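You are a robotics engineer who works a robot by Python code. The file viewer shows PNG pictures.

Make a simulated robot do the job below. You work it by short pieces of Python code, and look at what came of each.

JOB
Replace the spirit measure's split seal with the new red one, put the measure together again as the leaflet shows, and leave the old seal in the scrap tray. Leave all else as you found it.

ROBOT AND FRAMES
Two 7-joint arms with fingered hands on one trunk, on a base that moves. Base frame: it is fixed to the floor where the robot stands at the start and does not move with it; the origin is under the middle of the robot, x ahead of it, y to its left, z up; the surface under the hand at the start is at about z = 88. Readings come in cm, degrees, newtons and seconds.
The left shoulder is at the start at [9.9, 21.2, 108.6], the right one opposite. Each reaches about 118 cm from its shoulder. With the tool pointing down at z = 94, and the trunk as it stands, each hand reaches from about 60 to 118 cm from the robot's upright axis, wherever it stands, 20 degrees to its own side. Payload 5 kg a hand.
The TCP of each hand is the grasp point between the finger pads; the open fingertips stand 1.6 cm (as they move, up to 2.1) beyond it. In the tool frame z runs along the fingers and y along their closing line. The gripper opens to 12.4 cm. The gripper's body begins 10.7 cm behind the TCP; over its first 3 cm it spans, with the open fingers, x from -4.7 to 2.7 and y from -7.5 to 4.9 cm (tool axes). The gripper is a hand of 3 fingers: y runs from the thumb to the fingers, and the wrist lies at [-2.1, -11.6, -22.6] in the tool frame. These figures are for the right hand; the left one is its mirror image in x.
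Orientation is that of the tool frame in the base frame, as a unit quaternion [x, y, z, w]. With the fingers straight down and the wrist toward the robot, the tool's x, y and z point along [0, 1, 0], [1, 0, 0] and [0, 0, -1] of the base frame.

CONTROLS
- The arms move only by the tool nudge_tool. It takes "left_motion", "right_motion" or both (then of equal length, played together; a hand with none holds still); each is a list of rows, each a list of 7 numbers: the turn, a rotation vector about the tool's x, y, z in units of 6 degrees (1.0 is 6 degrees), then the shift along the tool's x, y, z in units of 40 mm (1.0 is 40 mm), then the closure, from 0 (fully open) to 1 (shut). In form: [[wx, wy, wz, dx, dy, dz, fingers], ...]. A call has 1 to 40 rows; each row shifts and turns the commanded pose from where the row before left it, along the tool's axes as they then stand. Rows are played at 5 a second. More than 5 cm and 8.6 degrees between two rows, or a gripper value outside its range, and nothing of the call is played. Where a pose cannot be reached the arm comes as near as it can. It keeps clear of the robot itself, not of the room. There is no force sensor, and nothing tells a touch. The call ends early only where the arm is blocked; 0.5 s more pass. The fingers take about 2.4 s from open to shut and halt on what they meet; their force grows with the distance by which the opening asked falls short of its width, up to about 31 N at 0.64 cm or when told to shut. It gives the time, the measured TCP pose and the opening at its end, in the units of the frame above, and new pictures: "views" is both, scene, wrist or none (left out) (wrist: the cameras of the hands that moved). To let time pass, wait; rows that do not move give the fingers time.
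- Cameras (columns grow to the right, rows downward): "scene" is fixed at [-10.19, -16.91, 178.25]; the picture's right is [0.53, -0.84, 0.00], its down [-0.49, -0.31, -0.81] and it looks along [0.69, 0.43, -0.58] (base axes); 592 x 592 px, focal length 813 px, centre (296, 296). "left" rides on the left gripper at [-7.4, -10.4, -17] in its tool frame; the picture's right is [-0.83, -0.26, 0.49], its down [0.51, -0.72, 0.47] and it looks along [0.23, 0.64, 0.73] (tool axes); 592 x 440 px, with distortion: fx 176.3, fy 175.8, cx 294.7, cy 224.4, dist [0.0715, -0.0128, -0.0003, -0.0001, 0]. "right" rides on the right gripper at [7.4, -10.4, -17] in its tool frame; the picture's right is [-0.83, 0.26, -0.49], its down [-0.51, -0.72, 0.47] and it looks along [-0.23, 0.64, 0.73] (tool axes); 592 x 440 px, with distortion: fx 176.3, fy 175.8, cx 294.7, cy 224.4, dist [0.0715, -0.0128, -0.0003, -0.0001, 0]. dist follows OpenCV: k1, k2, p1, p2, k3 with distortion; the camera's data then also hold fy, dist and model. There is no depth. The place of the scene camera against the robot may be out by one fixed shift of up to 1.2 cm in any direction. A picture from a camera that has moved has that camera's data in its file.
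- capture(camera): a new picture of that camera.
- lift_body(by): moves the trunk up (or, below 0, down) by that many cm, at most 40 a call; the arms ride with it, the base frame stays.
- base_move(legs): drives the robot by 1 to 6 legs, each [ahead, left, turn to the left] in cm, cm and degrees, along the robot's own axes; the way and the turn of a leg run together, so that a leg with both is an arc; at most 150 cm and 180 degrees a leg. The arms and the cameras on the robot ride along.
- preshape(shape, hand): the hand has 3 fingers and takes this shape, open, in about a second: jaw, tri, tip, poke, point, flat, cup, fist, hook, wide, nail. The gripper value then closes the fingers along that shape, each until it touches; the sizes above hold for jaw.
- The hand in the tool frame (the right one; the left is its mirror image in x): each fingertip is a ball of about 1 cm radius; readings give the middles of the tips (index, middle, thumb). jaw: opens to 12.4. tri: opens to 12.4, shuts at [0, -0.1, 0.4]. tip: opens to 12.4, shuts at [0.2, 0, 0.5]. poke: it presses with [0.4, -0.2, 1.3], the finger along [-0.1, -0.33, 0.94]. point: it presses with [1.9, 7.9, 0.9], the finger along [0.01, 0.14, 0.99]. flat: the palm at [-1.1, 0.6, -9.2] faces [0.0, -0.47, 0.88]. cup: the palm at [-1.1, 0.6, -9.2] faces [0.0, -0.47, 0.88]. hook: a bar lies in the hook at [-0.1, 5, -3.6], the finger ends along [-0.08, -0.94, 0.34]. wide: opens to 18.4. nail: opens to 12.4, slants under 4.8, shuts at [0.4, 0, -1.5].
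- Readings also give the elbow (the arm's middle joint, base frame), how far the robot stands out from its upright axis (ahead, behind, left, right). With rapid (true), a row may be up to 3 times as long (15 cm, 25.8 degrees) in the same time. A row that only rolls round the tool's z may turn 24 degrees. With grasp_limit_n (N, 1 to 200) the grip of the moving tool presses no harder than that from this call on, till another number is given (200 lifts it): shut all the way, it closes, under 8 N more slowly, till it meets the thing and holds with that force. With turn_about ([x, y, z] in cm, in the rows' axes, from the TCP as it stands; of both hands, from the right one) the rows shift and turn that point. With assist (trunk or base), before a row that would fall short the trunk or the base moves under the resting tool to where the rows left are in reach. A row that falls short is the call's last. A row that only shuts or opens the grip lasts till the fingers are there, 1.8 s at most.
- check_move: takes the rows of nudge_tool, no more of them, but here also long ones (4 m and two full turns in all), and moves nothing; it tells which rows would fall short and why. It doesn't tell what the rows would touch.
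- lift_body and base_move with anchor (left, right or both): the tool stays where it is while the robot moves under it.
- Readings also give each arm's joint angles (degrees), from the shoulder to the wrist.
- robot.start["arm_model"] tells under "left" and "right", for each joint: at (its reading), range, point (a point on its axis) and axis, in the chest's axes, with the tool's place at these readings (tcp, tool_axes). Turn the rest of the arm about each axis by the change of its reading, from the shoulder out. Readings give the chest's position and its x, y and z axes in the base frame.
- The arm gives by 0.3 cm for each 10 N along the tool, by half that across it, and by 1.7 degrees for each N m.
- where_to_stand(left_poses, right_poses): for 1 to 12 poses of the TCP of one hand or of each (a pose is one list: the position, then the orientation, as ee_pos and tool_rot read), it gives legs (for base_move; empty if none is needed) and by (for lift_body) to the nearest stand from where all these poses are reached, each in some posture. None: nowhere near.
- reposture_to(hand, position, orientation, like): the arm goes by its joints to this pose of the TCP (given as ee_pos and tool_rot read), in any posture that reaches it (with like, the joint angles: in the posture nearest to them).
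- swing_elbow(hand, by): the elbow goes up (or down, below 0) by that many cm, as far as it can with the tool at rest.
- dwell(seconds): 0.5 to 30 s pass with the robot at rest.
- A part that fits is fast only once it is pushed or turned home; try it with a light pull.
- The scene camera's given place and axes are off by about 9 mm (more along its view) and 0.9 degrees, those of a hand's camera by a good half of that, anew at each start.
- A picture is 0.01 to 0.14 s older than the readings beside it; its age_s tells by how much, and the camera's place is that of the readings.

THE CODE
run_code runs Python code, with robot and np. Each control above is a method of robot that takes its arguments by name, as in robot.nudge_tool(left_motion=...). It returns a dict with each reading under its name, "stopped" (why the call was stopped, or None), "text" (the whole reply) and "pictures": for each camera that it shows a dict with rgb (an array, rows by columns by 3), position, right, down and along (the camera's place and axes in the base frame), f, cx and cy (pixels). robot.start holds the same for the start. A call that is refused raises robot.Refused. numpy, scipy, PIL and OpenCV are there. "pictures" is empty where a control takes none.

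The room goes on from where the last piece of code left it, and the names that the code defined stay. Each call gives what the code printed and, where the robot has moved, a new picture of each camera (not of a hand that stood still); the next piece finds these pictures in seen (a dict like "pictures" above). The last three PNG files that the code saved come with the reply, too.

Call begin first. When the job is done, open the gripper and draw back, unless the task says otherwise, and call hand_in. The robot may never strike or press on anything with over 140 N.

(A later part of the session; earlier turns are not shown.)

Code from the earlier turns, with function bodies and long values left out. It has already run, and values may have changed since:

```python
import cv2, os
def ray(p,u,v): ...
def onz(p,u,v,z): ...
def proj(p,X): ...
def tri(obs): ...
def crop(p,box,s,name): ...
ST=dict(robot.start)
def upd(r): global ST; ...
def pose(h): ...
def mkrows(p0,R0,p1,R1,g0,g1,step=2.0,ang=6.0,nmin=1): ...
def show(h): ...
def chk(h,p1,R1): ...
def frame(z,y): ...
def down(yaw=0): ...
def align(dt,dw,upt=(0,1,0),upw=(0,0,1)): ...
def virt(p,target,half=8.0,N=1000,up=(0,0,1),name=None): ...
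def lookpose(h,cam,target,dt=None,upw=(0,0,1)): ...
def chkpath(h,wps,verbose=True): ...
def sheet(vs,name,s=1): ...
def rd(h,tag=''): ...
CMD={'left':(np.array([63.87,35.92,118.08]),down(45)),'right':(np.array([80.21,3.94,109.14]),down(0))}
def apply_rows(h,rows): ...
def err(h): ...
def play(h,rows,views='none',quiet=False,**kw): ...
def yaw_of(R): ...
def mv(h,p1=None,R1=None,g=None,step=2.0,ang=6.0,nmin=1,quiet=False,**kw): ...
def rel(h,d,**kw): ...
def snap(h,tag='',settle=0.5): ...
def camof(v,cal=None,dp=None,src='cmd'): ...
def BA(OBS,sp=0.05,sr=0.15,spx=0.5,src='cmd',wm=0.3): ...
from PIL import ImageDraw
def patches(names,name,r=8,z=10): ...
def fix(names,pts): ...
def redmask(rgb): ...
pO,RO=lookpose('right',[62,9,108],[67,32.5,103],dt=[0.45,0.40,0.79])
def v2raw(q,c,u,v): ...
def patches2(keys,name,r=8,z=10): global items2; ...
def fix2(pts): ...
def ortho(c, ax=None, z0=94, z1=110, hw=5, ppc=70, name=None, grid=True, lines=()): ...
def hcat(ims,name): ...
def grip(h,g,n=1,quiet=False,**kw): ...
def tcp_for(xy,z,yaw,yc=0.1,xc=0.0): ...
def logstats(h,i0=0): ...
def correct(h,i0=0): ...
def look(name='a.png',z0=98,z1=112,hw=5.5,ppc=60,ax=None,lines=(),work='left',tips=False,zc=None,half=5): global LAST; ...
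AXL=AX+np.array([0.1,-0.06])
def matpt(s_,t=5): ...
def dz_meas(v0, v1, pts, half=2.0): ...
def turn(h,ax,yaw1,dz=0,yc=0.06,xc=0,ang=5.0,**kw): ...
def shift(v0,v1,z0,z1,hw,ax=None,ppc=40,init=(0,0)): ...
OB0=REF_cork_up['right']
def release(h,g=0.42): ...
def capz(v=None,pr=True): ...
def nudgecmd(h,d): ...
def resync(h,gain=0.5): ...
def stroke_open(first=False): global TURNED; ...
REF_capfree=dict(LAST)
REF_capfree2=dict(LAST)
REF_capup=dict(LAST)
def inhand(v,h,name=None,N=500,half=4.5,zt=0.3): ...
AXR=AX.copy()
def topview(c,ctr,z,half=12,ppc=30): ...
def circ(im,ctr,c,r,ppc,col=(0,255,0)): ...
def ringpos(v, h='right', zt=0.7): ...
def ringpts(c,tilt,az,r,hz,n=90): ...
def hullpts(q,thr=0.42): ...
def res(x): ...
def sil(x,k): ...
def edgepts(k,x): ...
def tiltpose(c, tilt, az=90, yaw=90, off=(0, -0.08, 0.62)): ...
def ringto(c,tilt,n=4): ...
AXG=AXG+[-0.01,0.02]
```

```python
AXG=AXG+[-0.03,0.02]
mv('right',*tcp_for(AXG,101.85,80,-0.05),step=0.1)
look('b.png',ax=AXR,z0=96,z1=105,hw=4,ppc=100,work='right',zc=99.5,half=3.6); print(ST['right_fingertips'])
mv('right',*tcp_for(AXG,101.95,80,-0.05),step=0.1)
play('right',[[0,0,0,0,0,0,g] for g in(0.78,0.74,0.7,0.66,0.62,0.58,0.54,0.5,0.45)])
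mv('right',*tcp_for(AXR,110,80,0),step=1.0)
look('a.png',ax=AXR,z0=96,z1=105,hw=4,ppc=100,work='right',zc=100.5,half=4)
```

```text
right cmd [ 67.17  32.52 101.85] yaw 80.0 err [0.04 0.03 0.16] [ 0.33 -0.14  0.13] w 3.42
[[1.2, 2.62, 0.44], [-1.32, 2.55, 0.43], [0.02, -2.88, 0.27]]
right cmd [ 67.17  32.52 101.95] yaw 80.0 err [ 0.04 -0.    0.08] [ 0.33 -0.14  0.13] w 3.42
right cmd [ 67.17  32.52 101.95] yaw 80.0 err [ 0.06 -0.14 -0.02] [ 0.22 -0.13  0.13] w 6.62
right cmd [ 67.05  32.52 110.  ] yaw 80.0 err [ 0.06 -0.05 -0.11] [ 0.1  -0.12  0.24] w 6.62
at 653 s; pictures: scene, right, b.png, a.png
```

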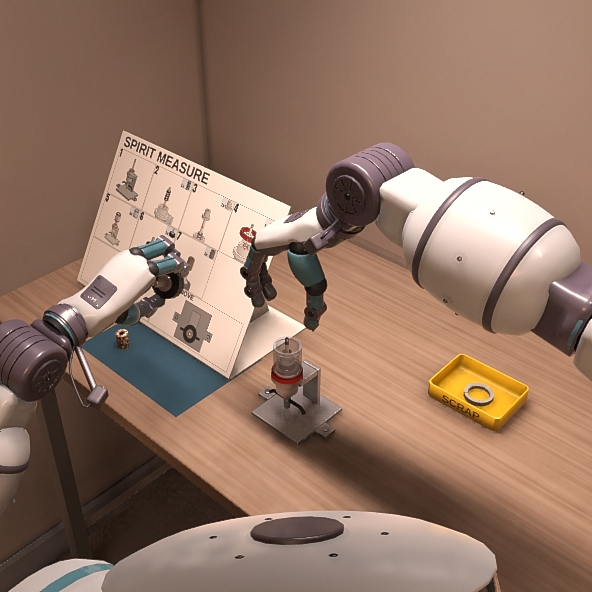

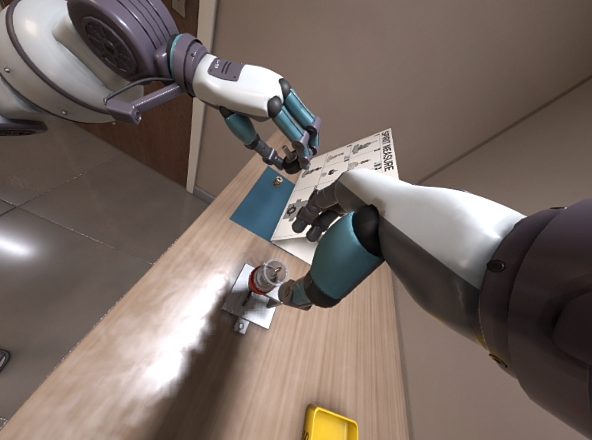

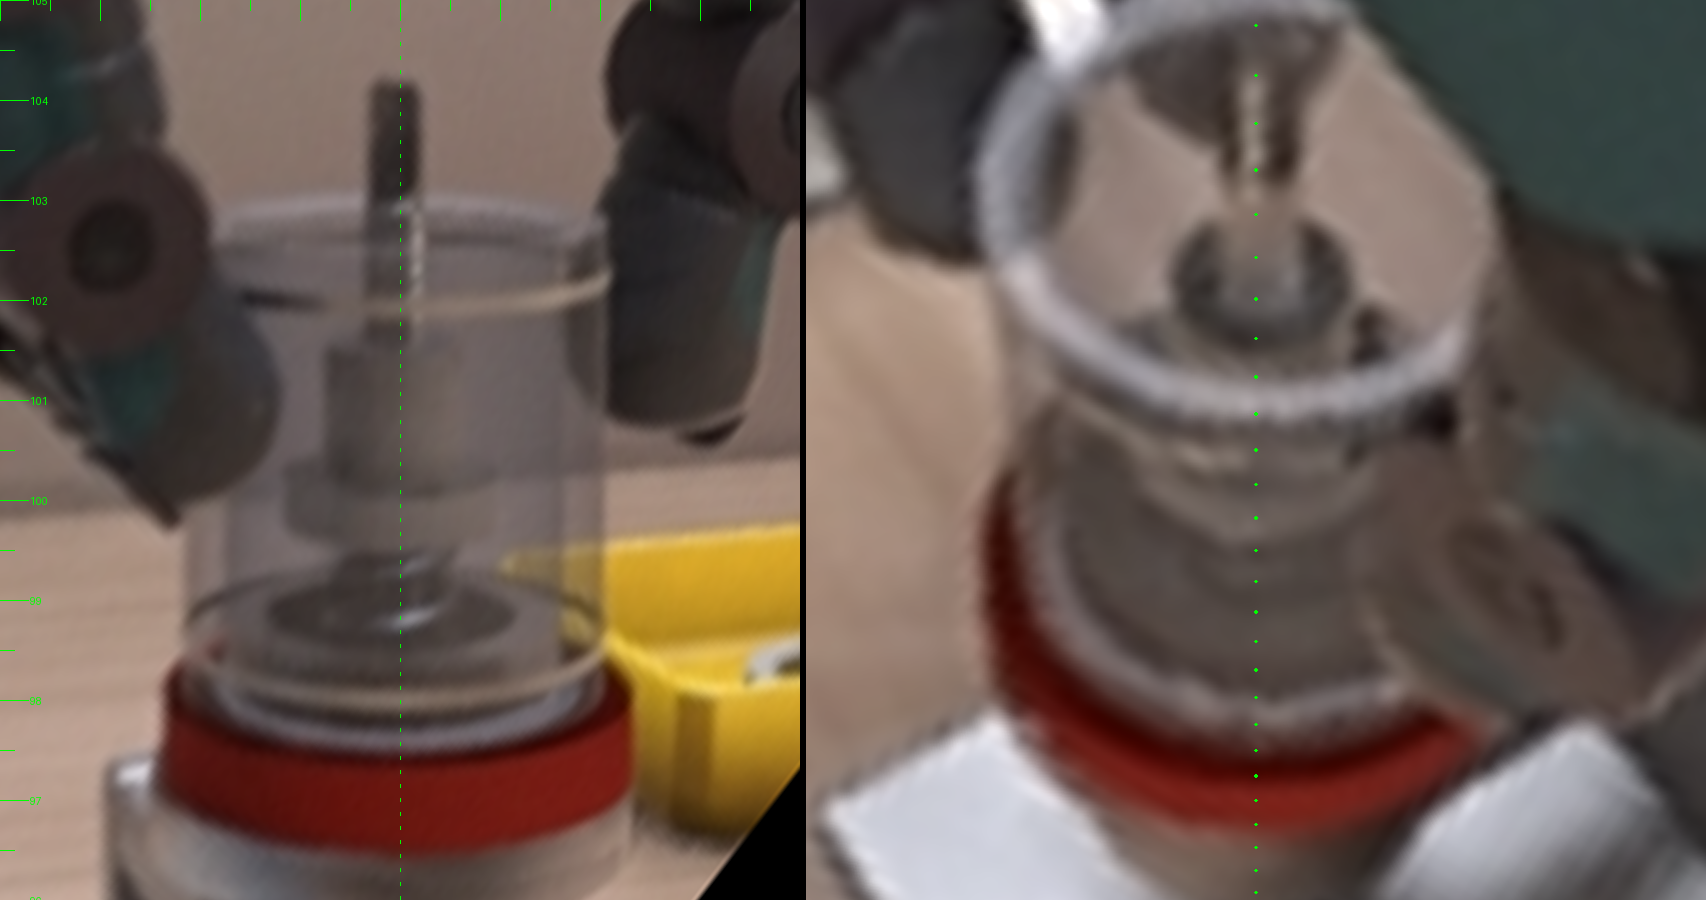

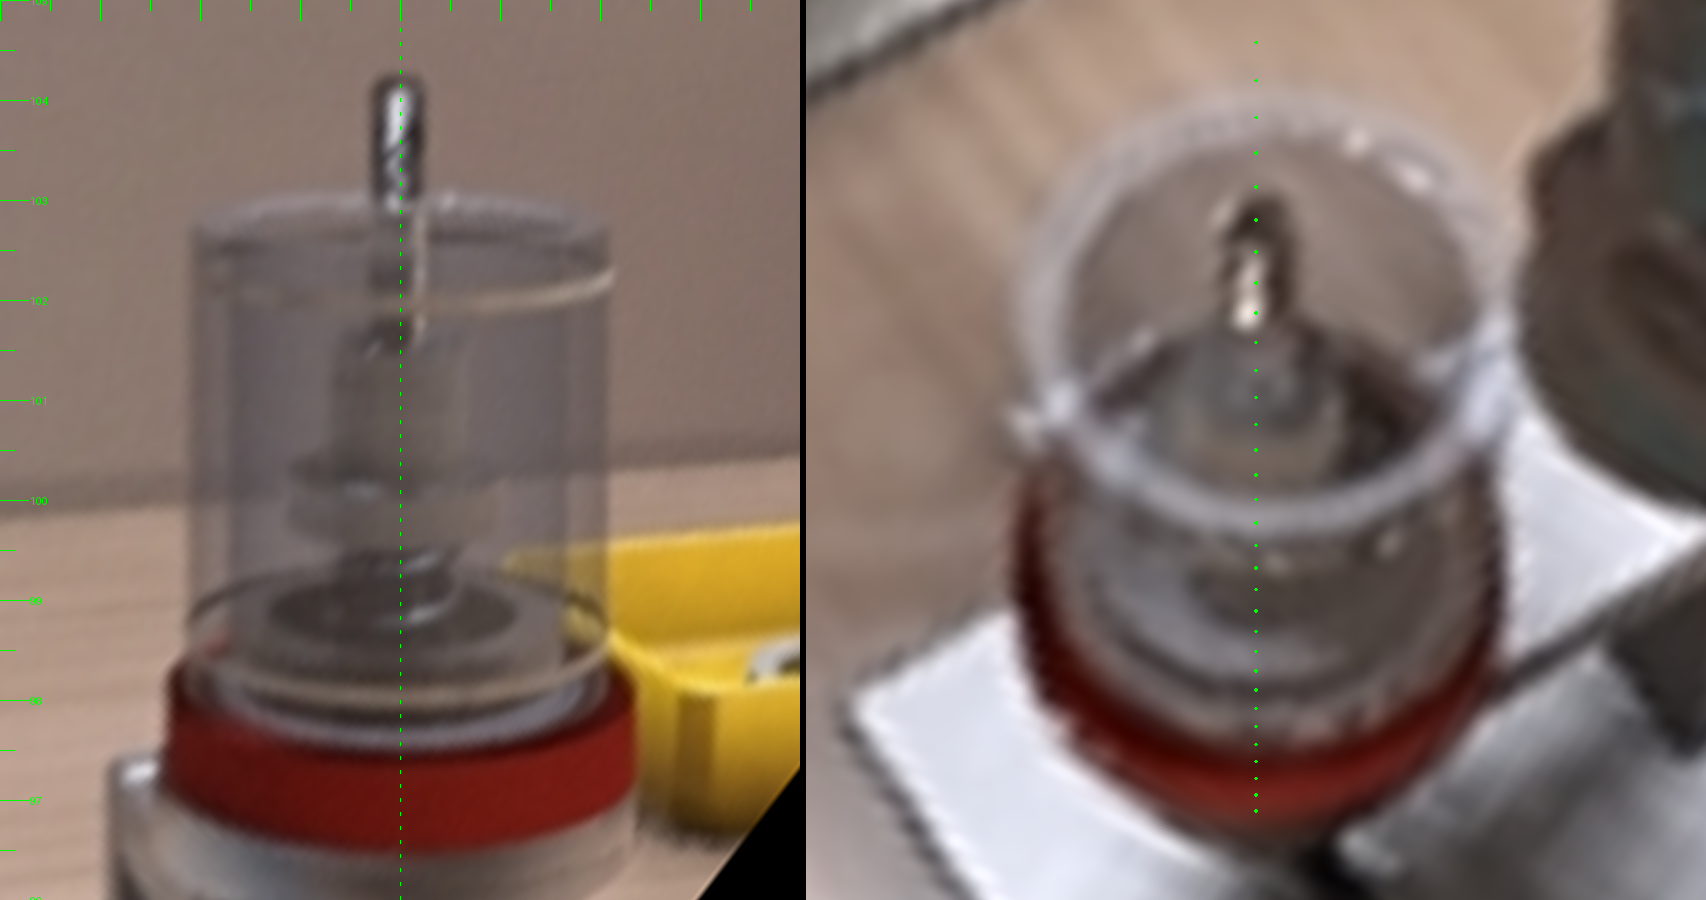

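```python
mv('right',[76,17,118],down(70),g=0.85,nmin=10)
mv('right',pO+[0,0,6],RO); show('right')
if ST['right_elbow'][2]<107: upd(robot.swing_elbow(hand='right',by=float(109-ST['right_elbow'][2]))); show('right')
mv('right',pO+[0,0,0.5],RO); show('right')
mv('left',[63,52,113],down(-25),ang=4); show('left')
mv('left',*tcp_for(AXL,111,-25,0.06),step=1.5)
mv('left',*tcp_for(AXL,108.94,-25,0.06),step=0.4); show('left')
look('a.png',ax=AXL,z0=99,z1=113,zc=105)
hcat([inhand(v,'left') for v in(REF_capfree['left'],REF_capup['left'],LAST['left'])],'b.png')
```

```text
right cmd [ 76.  17. 118.] yaw 70.0 err [ 0.03 -0.06  0.03] [ 0.21 -0.15  0.3 ] w 2.21
right cmd [ 79.66  20.66 116.01] yaw 78.0 err [-0.18 -0.2  -0.11] [-0.04  0.39  0.25] w 1.65
right pos [ 79.48  20.46 115.9 ] z [ 0.62  0.59 -0.51] y [0.12 0.57 0.81] w 1.65 J [120.0, 28.4, -70.2, 107.6, 26.4, -26.4, 42.2] el [53.18, -40.99, 105.28] stop None
right pos [ 79.52  20.44 115.9 ] z [ 0.63  0.59 -0.51] y [0.12 0.57 0.81] w 1.65 J [124.6, 29.7, -75.9, 107.6, 19.9, -24.5, 52.4] el [53.35, -42.05, 108.23] stop None
right cmd [ 79.66  20.66 110.51] yaw 78.0 err [ 0.    0.04 -0.25] [ 0.11  0.06 -0.01] w 1.65
right pos [ 79.66  20.7  110.26] z [ 0.63  0.59 -0.5 ] y [0.12 0.57 0.81] w 1.65 J [118.0, 29.5, -74.7, 108.6, 13.7, -24.1, 52.7] el [52.73, -41.73, 103.46] stop None
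left cmd [ 63.  52. 113.] yaw -25.0 err [-0.12 -0.11 -0.02] [ 0.25  0.03 -0.16] w 3.58
left pos [ 62.88  51.89 112.98] z [-0.  0. -1.] y [ 0.91 -0.42 -0.  ] w 3.58 J [25.1, 98.1, 37.9, 102.2, 108.4, -77.4, -6.1] el [14.46, 67.89, 116.84] stop None
left cmd [ 67.1   32.49 111.  ] yaw -25.0 err [-0.06 -0.04 -0.01] [ 0.35  0.09 -0.16] w 3.58
left cmd [ 67.1   32.49 108.94] yaw -25.0 err [-0.2  -0.2  -0.01] [ 0.16 -0.04 -0.16] w 3.58
left pos [ 66.9   32.29 108.93] z [ 0.  0. -1.] y [ 0.91 -0.42 -0.  ] w 3.58 J [15.2, 115.0, 37.1, 114.9, 107.7, -56.3, 15.2] el [20.6, 63.74, 128.64] stop None
at 670 s; pictures: scene, right, left, a.png, b.png
```

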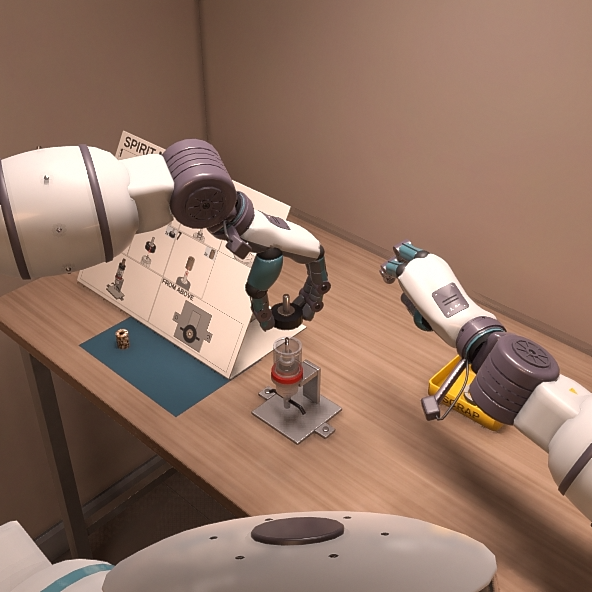

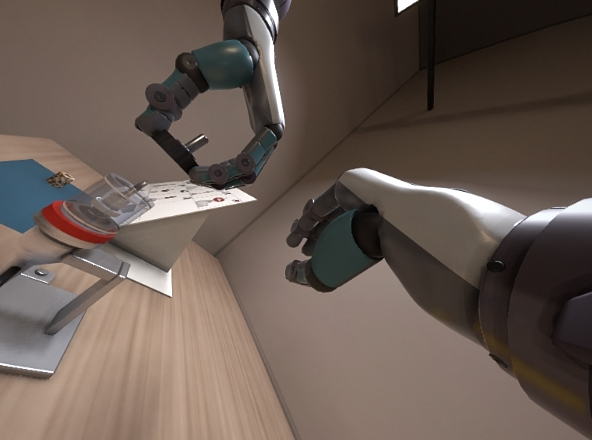

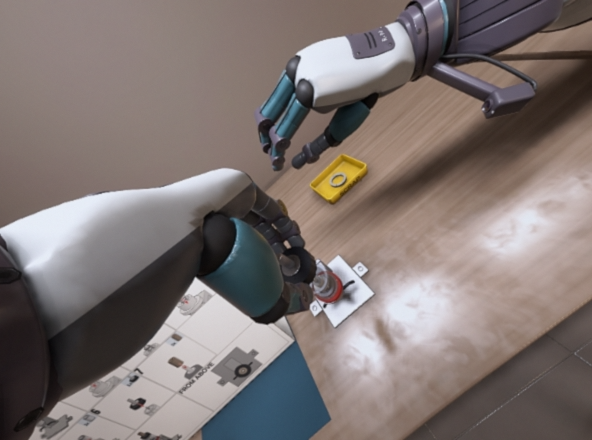

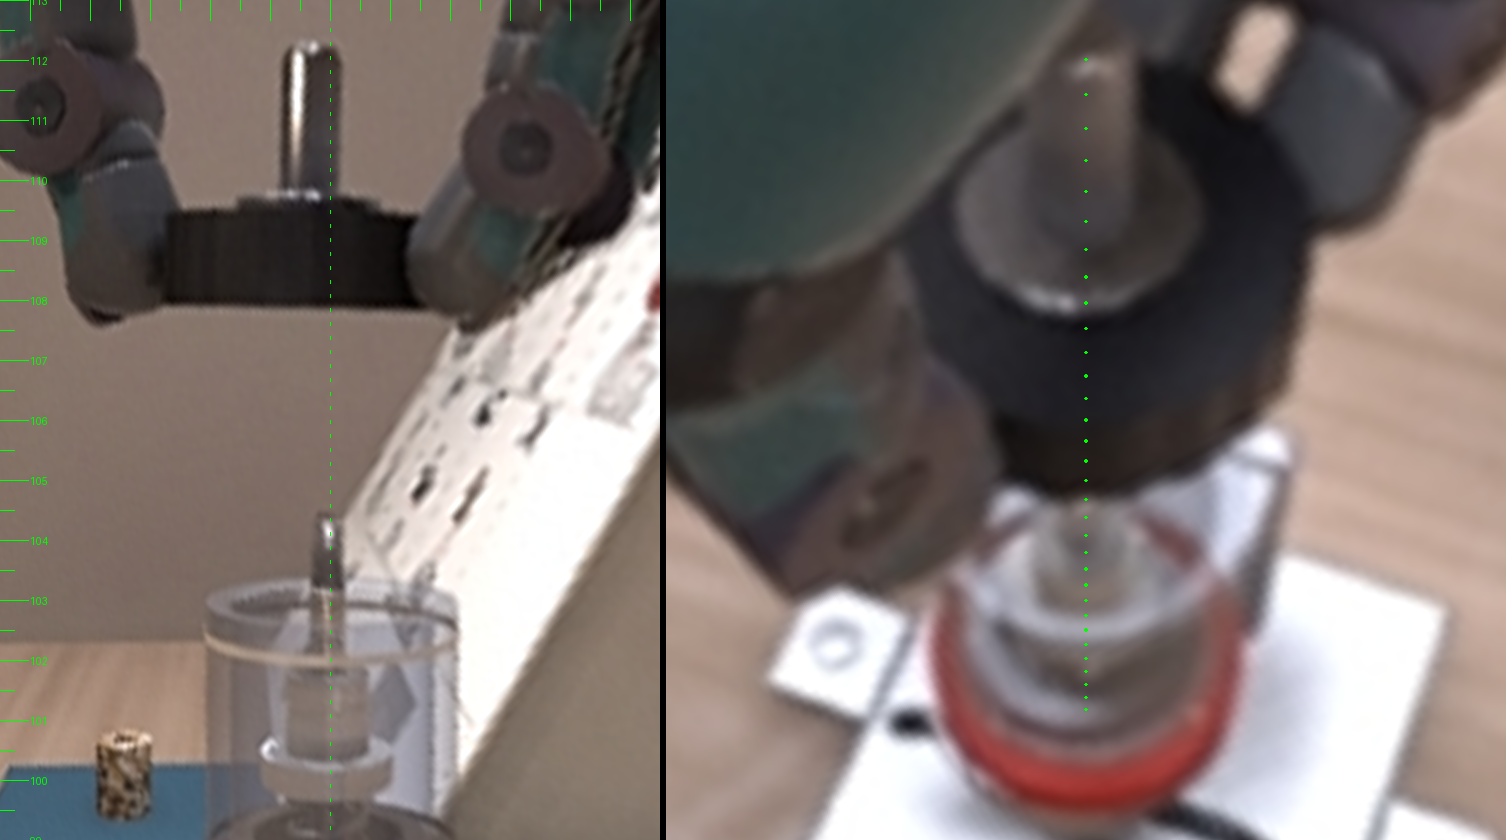

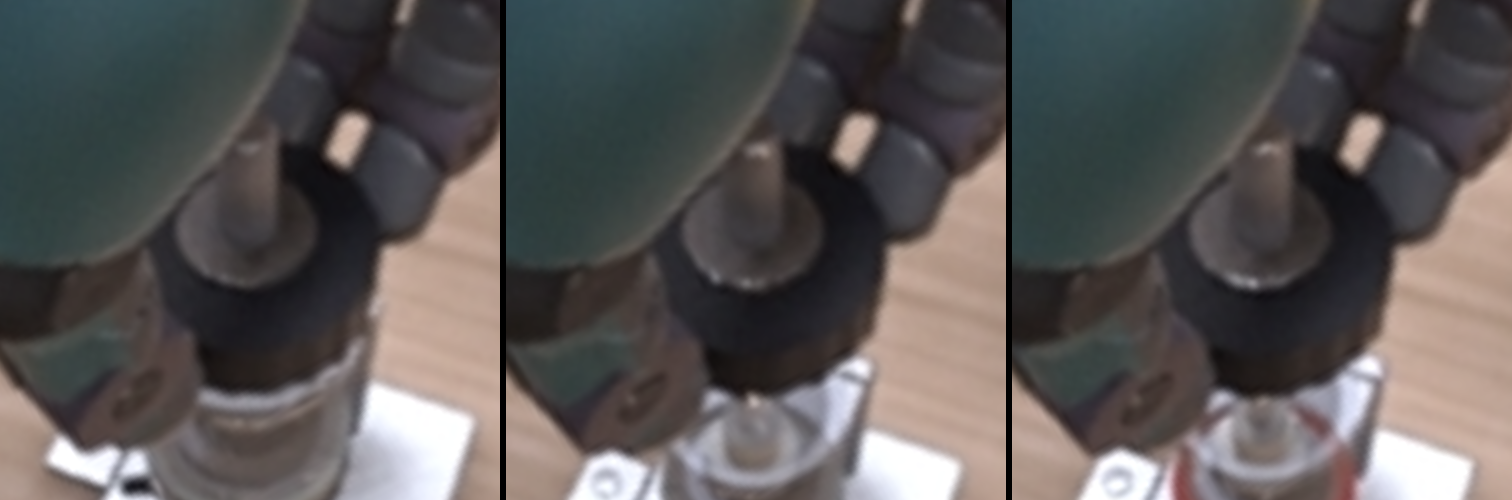

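```python
AXC=AXL+[0.27,-0.02]
mv('left',*tcp_for(AXC,105.94,-25,0.06),step=0.3)
look('a.png',ax=AXL,z0=100,z1=110,hw=4,ppc=90,zc=104,half=4.5)
def cmp_hand(vs,name,zt=3.0,half=6,N=700):
    ims=[]
    for v in vs:
        im=inhand(v,'left',N=N,half=half,zt=zt);d=ImageDraw.Draw(im)
        for y in range(0,N,12): d.line([N/2,y,N/2,y+2],fill=(0,255,0))
        ims.append(im)
    hcat(ims,name); return ims
def handshift(v0,v1,box,zt=3.0,half=6,N=700):
    a,b=[cv2.cvtColor(np.array(inhand(v,'left',N=N,half=half,zt=zt)),cv2.COLOR_RGB2GRAY).astype(np.float32) for v in(v0,v1)]
    x0,y0,x1,y1=box;m=30
    r=cv2.matchTemplate(b[y0-m:y1+m,x0-m:x1+m],a[y0:y1,x0:x1],cv2.TM_CCOEFF_NORMED);_,sc,_,(x,y)=cv2.minMaxLoc(r)
    return np.round([(x-m)*2*half/N,(y-m)*2*half/N,sc],3)
cmp_hand([REF_capfree2['left'],LAST['left']],'b.png');
```

```text
left cmd [ 67.37  32.47 105.94] yaw -25.0 err [-0.16 -0.06  0.05] [ 0.16 -0.04 -0.16] w 3.58
at 673 s; pictures: scene, left, a.png, b.png
```

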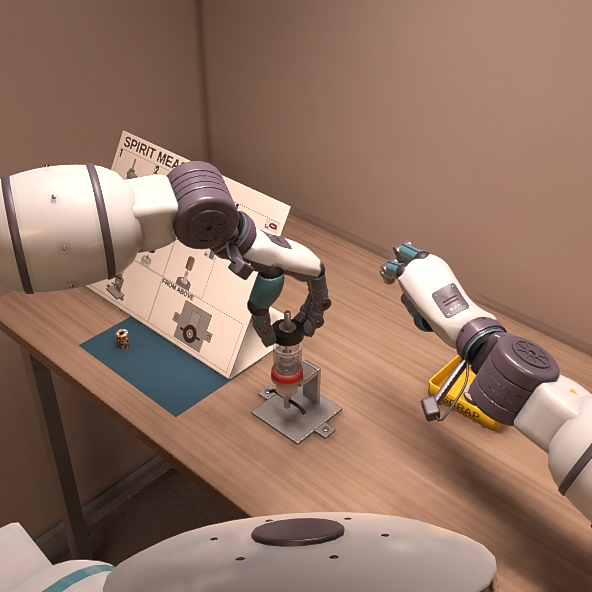

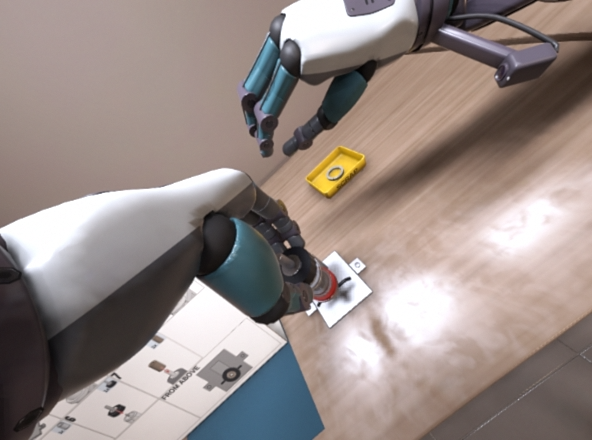

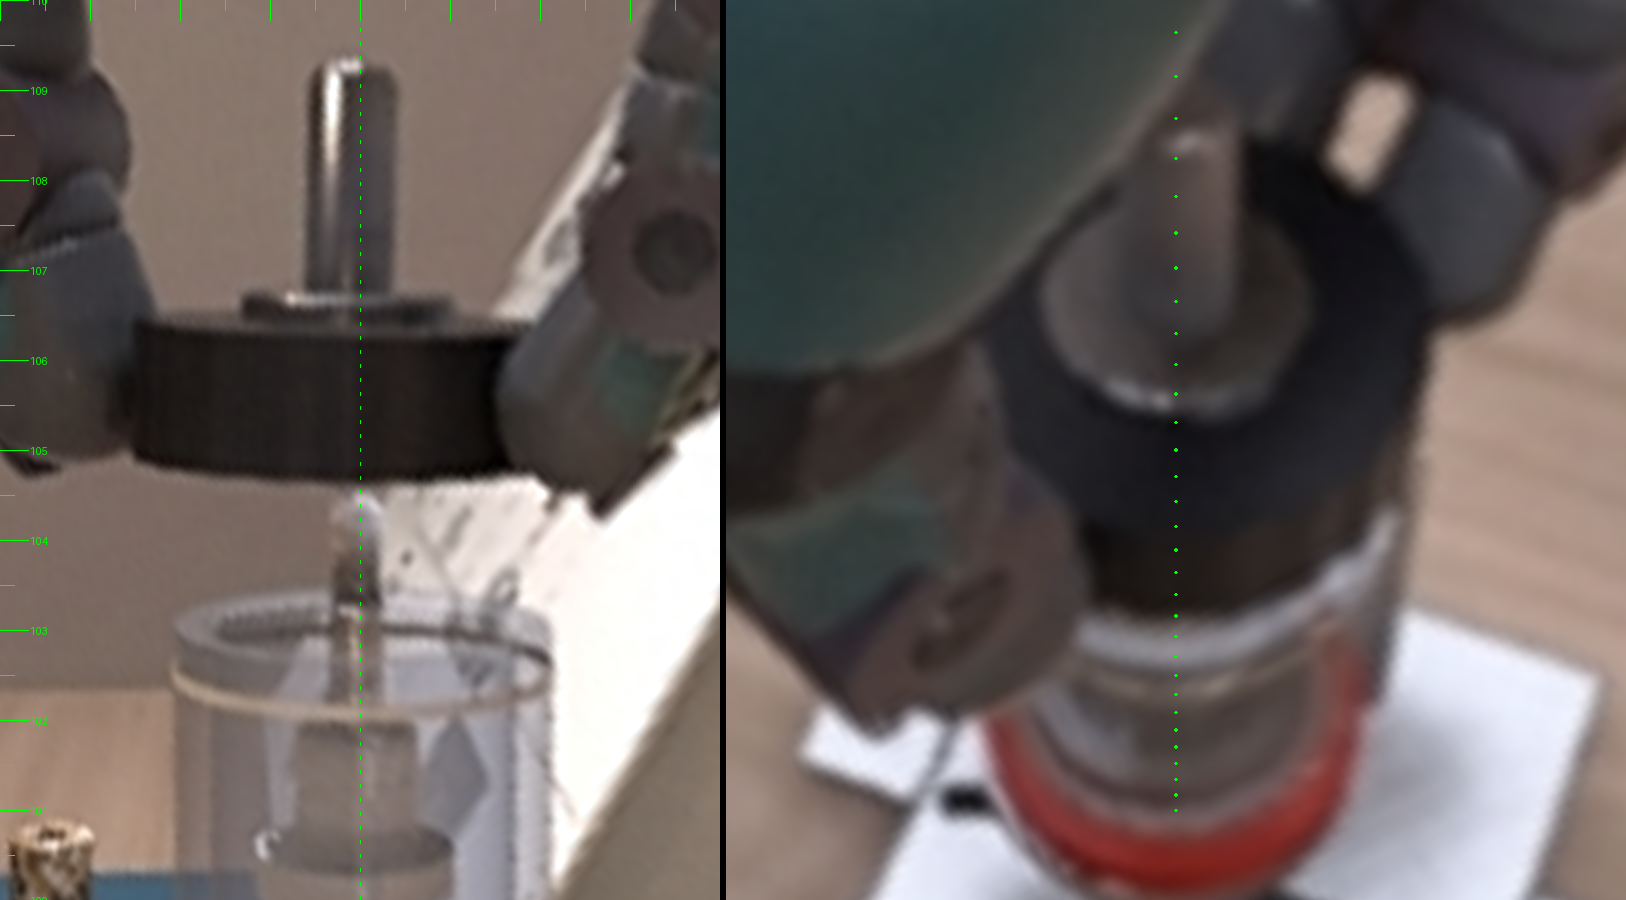

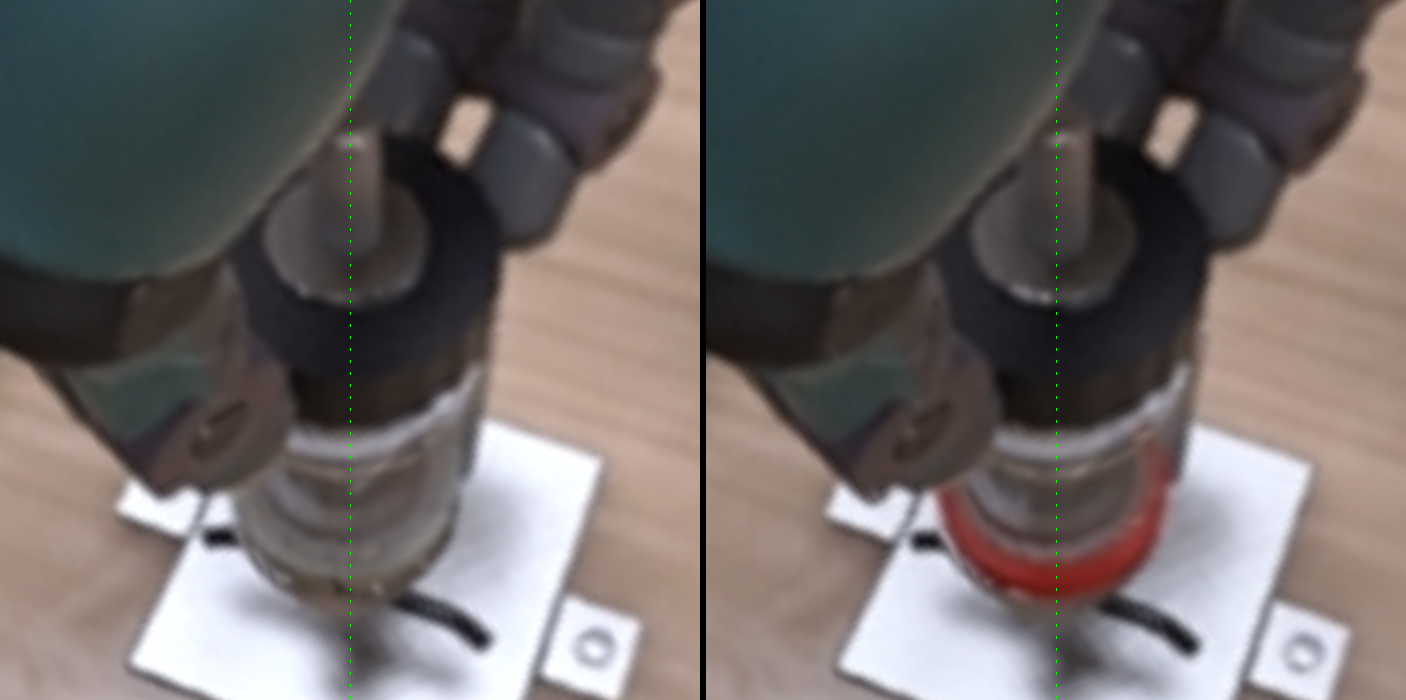

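```python
AXC=AXC+[0.11,0.01]
mv('left',*tcp_for(AXC,105.7,-25,0.06),step=0.1)
look('a.png',ax=AXL,z0=100,z1=110,hw=4,ppc=90,zc=104,half=4.5)
for ref in(REF_capfree,REF_capfree2):
    print('plate',handshift(ref['left'],LAST['left'],(480,440,640,660)),'cap',handshift(ref['left'],LAST['left'],(270,180,440,320)))
```

```text
left cmd [ 67.48  32.48 105.7 ] yaw -25.0 err [-0.21  0.08  0.13] [ 0.16 -0.04 -0.16] w 3.58
plate [0.02 0.27 0.99] cap [0.05 0.09 0.95]
plate [0.12 0.19 0.99] cap [0.03 0.02 0.93]
at 674 s; pictures: scene, a.png
```

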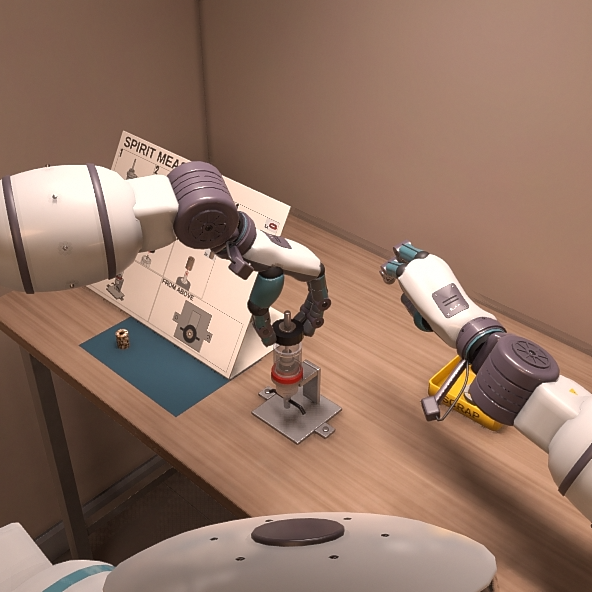

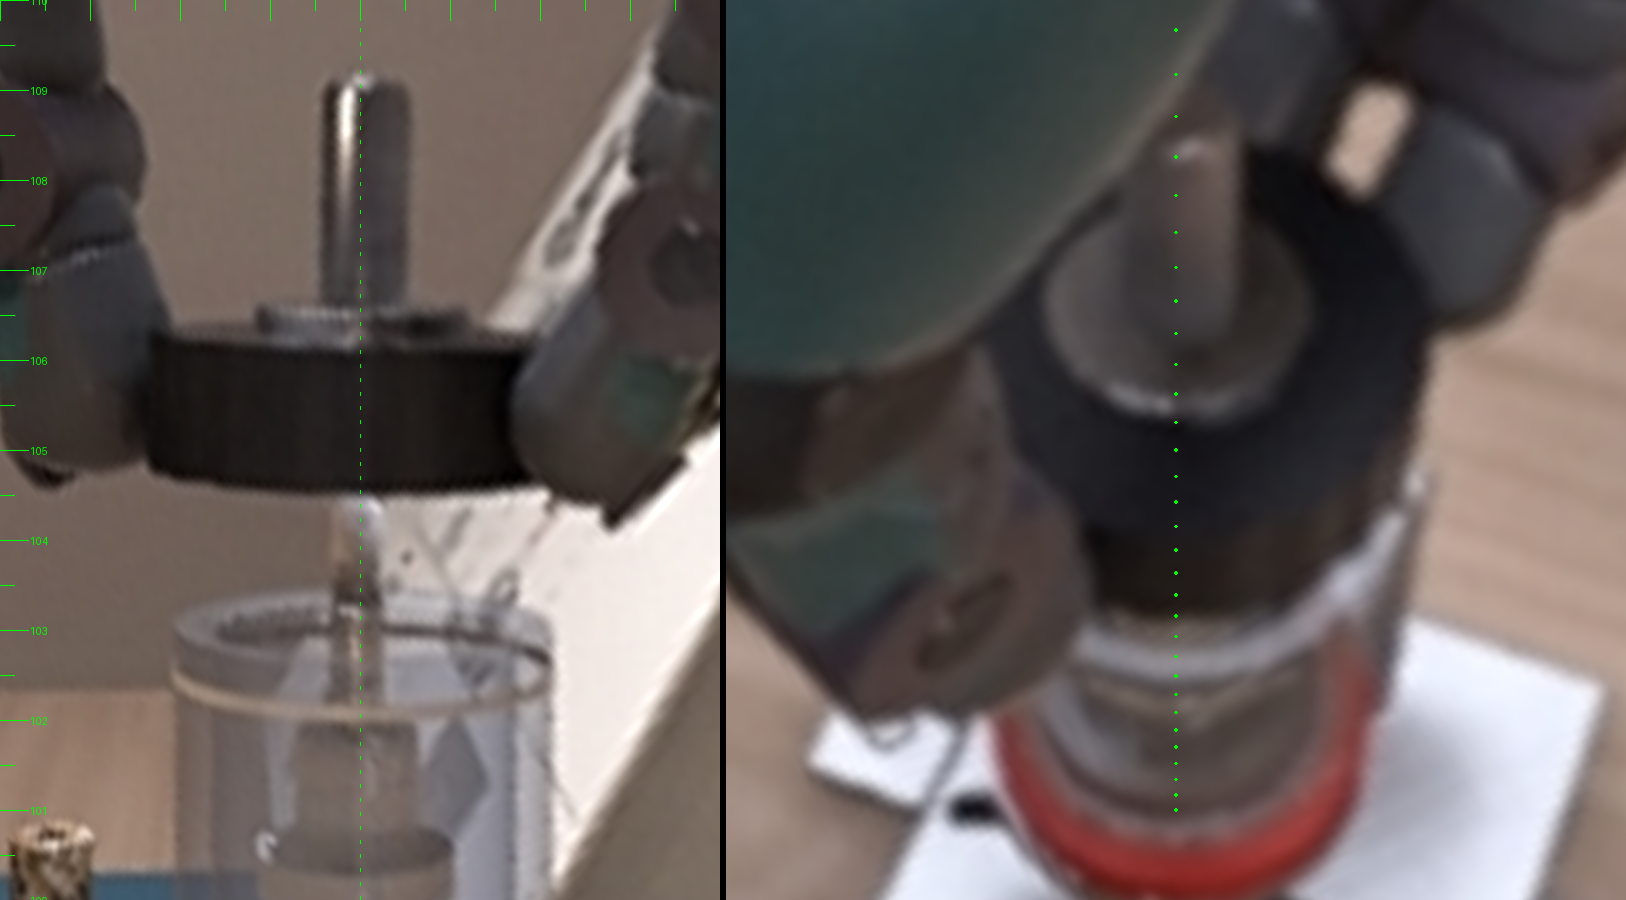

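```python
AXC=AXC+[-0.03,0.0]
def capz2(v=None,pr=True):
    v=snap('right') if v is None else v
    a=ortho(camof(OB0),AXL,106.3,107.75,0.8,60,grid=False).raw
    b=ortho(camof(v),AXL,105.8,110.3,1.5,60,grid=False).raw
    r=cv2.matchTemplate(cv2.cvtColor(b,cv2.COLOR_RGB2GRAY).astype(np.float32),cv2.cvtColor(a,cv2.COLOR_RGB2GRAY).astype(np.float32),cv2.TM_CCOEFF_NORMED);_,sc,_,(x,y)=cv2.minMaxLoc(r)
    t=np.array([x/60-0.7,110.3-y/60-107.75])
    bs=shift(OB0,v,95.0,96.6,2.8,ppc=60)
    if pr: print('tube',t.round(3),round(sc,2),'body',bs,'dx %.3f rise %.3f'%(t[0]-bs[0],t[1]-bs[1]))
    return t[1]-bs[1]
capz2(LAST['right'])
mv('left',*tcp_for(AXC,105.25,-25,0.06),step=0.1); r1=capz2()
mv('left',*tcp_for(AXC,104.85,-25,0.06),step=0.1); r2=capz2()
look('a.png',ax=AXL,z0=100,z1=110,hw=4,ppc=90,zc=104,half=4.5)
```

```text
tube [0.05 1.77] 0.84 body [-0.08  0.12  0.96] dx 0.133 rise 1.650
left cmd [ 67.45  32.48 105.25] yaw -25.0 err [-0.24 -0.02  0.15] [ 0.16 -0.04 -0.16] w 3.58
tube [-0.07  1.37] 0.87 body [-0.07  0.12  0.97] dx 0.000 rise 1.250
left cmd [ 67.45  32.48 104.85] yaw -25.0 err [-0.29 -0.    0.22] [ 0.16 -0.04 -0.16] w 3.68
tube [-0.07  0.87] 0.9 body [-0.07  0.13  0.95] dx 0.000 rise 0.734
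at 678 s; pictures: scene, left, a.png
```

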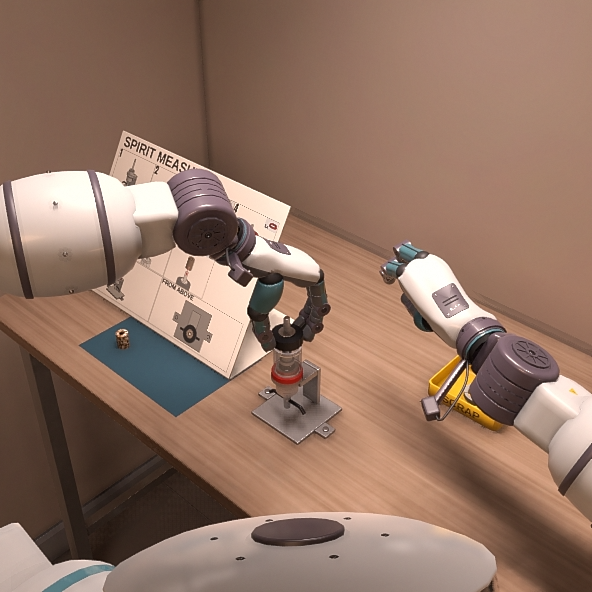

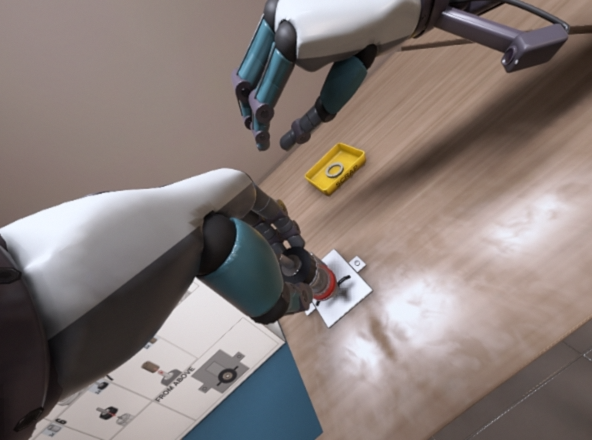

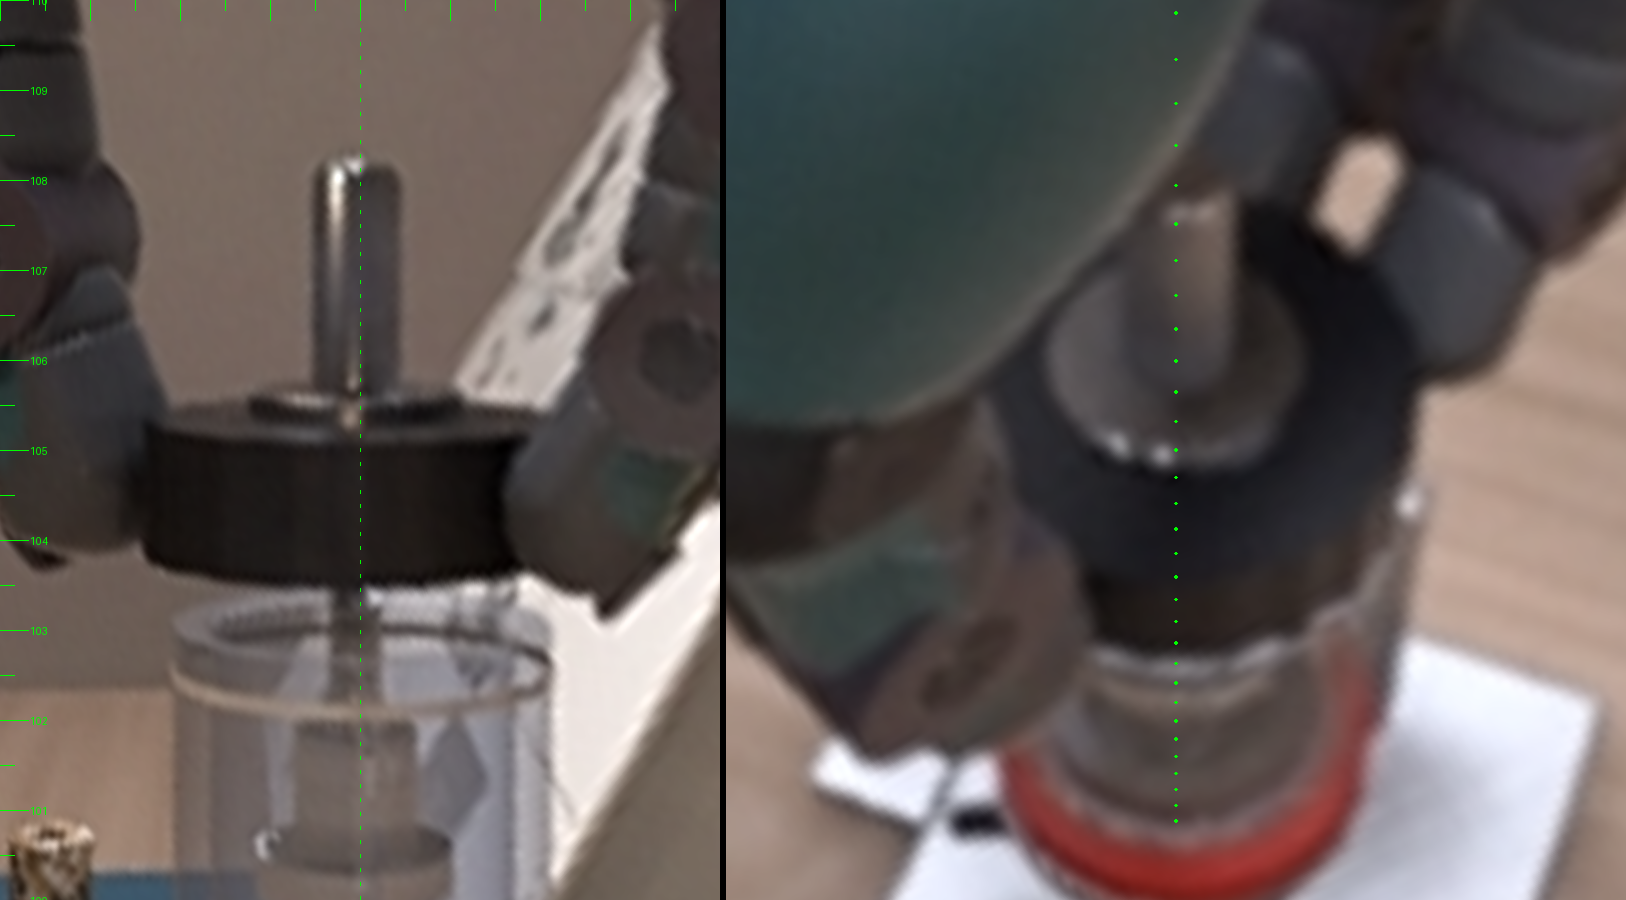

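```python
def capz2(v=None,pr=True):
    v=snap('right') if v is None else v
    a=ortho(camof(OB0),AXL,106.3,107.75,0.8,60,grid=False).raw
    b=ortho(camof(v),AXL,105.8,110.3,1.5,60,grid=False).raw
    r=cv2.matchTemplate(cv2.cvtColor(b,cv2.COLOR_RGB2GRAY).astype(np.float32),cv2.cvtColor(a,cv2.COLOR_RGB2GRAY).astype(np.float32),cv2.TM_CCOEFF_NORMED);_,sc,_,(x,y)=cv2.minMaxLoc(r)
    t=np.array([x/60-0.7,110.3-y/60-107.75])
    bs=shift(OB0,v,99.3,101.4,1.4,ppc=60)
    if pr: print('tube',t.round(3),round(sc,2),'body',bs,'dx %.3f rise %.3f'%(t[0]-bs[0],t[1]-bs[1]))
    return t[1]-bs[1]
capz2(LAST['right'])
nudgecmd('left',[-0.18,-0.05,0.12])
pc,Rc=CMD['left']; AXN=(pc+Rc.apply([0,-0.15,0]))[:2]; print(AXN,pc)
rel('left',[0,0,-0.2],step=0.1); capz2()
turn('left',AXN,-70,dz=-0.03,yc=-0.15,ang=4); capz2()
rel('left',[0,0,0.45],step=0.15); capz2()
look('a.png',ax=AXL,z0=100,z1=110,hw=4,ppc=90,zc=104,half=4.5)
```

```text
tube [-0.07  0.87] 0.91 body [-0.08  0.1   0.95] dx 0.016 rise 0.767
[67.13 32.49] [ 67.27  32.43 104.97]
left cmd [ 67.27  32.43 104.77] yaw -25.0 err [-0.01 -0.01  0.18] [ 0.22 -0.13 -0.16] w 3.58
tube [-0.03  0.85] 0.92 body [-0.05  0.08  0.96] dx 0.017 rise 0.767
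left cmd [ 67.18  32.35 104.74] yaw -70.0 err [-0.1   0.03  0.15] [-0.25  0.07 -0.3 ] w 3.49
tube [-0.05  0.83] 0.62 body [-0.07  0.08  0.96] dx 0.017 rise 0.750
left cmd [ 67.18  32.35 105.19] yaw -70.0 err [-0.09  0.11 -0.19] [-0.27  0.19 -0.3 ] w 3.53
tube [-0.08  0.85] 0.68 body [-0.1   0.1   0.96] dx 0.017 rise 0.750
at 685 s; pictures: scene, left, a.png
```

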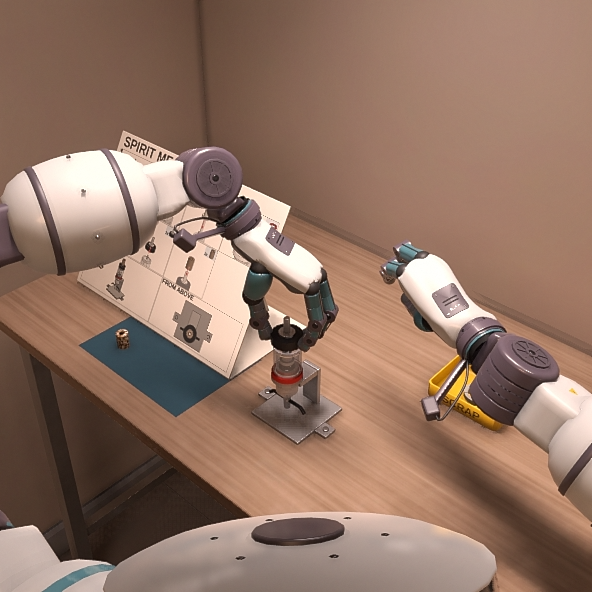

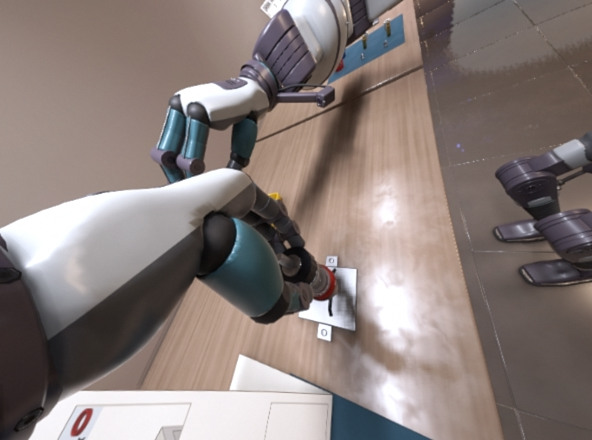

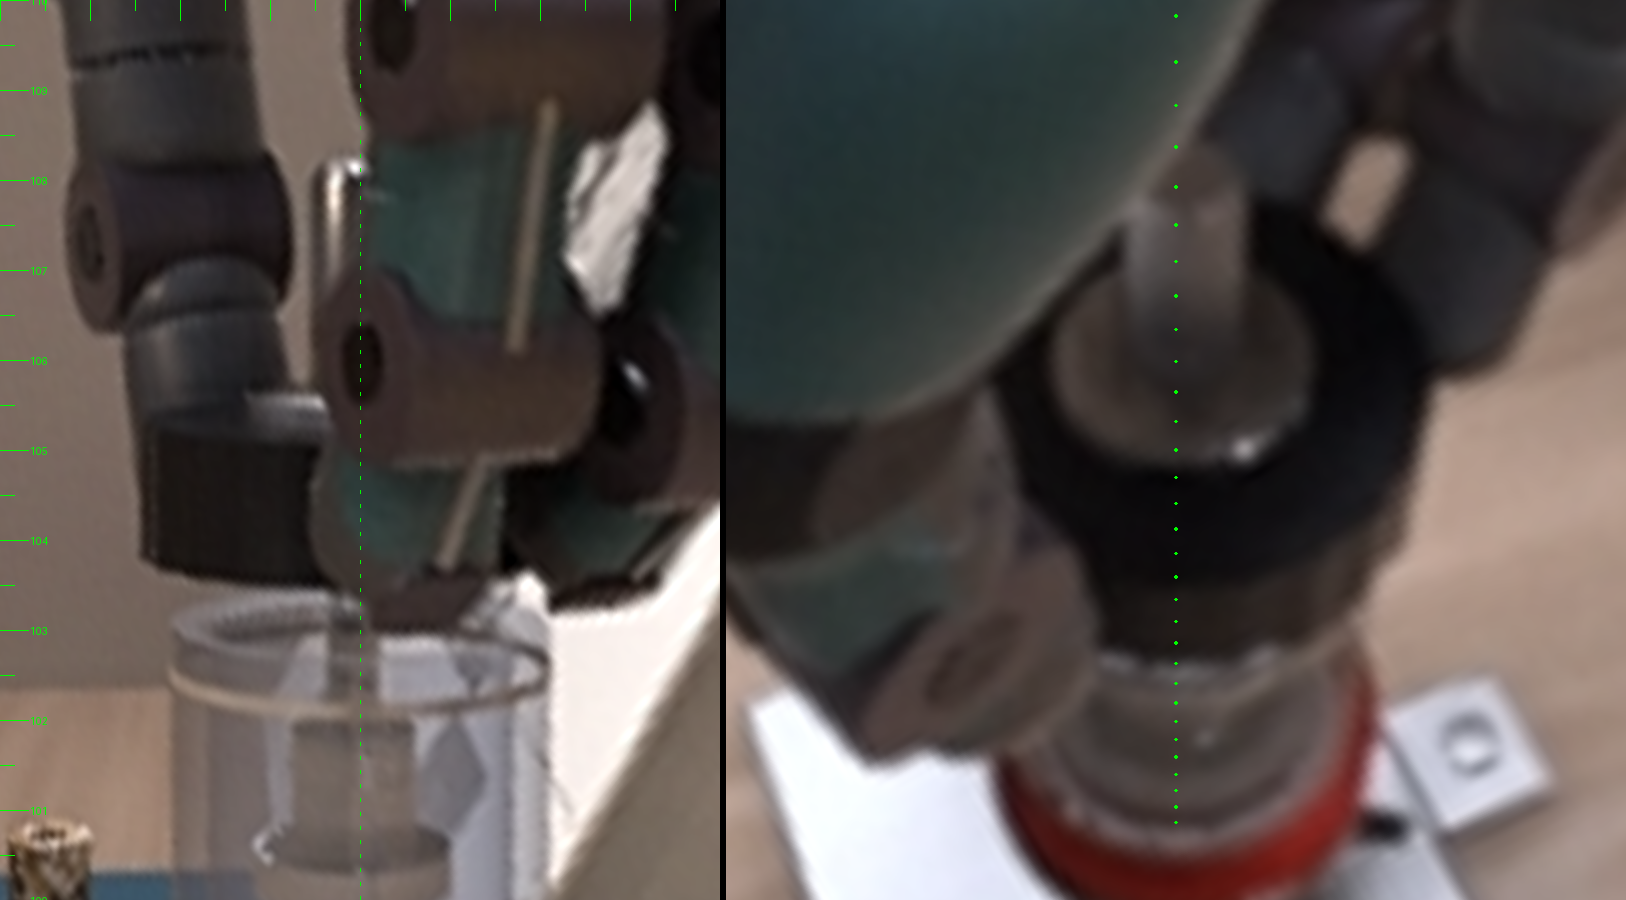

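```python
CW=45
def stroke_close(N=18,yaws=(-10,-65)):
    global CW
    z=104.1+max(0,0.8-CW/360*0.2)
    turn('left',AXL,45,dz=z-CMD['left'][0][2],yc=-0.08,ang=8,quiet=True); resync('left',0.35)
    mv('left',*tcp_for(AXL,z,45,-0.08),quiet=True)
    grip('left',0.56,1,quiet=True); grip('left',1.0,1,grasp_limit_n=N,quiet=True); upd(robot.dwell(seconds=0.5))
    y0=45
    for y in yaws:
        turn('left',AXL,y,dz=-0.2*(y0-y)/360-(0.03 if y0==45 else 0),yc=-0.08); CW+=y0-y; y0=y
    release('left')
    r=capz2(pr=False); print('CW',CW,'rise %.3f'%r,'expected %.3f'%(0.78-CW/360*0.2),ST['left_gripper_width']); return r
rel('left',[0,0,-0.3],step=0.15); release('left'); capz2()
for i in range(3): stroke_close()
look('a.png',ax=AXL,z0=97,z1=111,lines=[(2.37,104.95)],zc=104,tips=True);
```

```text
left cmd [ 67.18  32.35 104.89] yaw -70.0 err [-0.09  0.1   0.06] [-0.11 -0.02 -0.3 ] w 3.55
tube [-0.07  0.85] 0.92 body [-0.07  0.08  0.95] dx 0.000 rise 0.767
resync [0.05 0.04 0.14]
left cmd [ 67.23  32.45 104.81] yaw -10.0 err [-0.03  0.03 -0.  ] [ 0.24 -0.1   0.02] w 3.71
left cmd [ 67.18  32.39 104.78] yaw -65.0 err [-0.09 -0.17  0.08] [ 0.19 -0.31 -0.18] w 3.72
CW 155 rise 0.700 expected 0.694 6.94
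resync [-0.15  0.01  0.02]
left cmd [ 67.23  32.45 104.75] yaw -10.0 err [-0.08 -0.13  0.02] [ 0.18  0.15 -0.14] w 3.72
left cmd [ 67.18  32.39 104.72] yaw -65.0 err [-0.17  0.02  0.03] [ 0.09  0.14 -0.18] w 3.66
CW 265 rise 0.616 expected 0.633 6.91
resync [ 0.07 -0.2  -0.16]
left cmd [ 67.23  32.45 104.69] yaw -10.0 err [-0.2  -0.04 -0.07] [ 0.24 -0.1  -0.07] w 3.67
left cmd [ 67.18  32.39 104.66] yaw -65.0 err [-0.03 -0.05  0.02] [ 0.16 -0.2  -0.18] w 3.66
CW 375 rise 0.550 expected 0.572 6.96
at 736 s; pictures: scene, left, a.png
```

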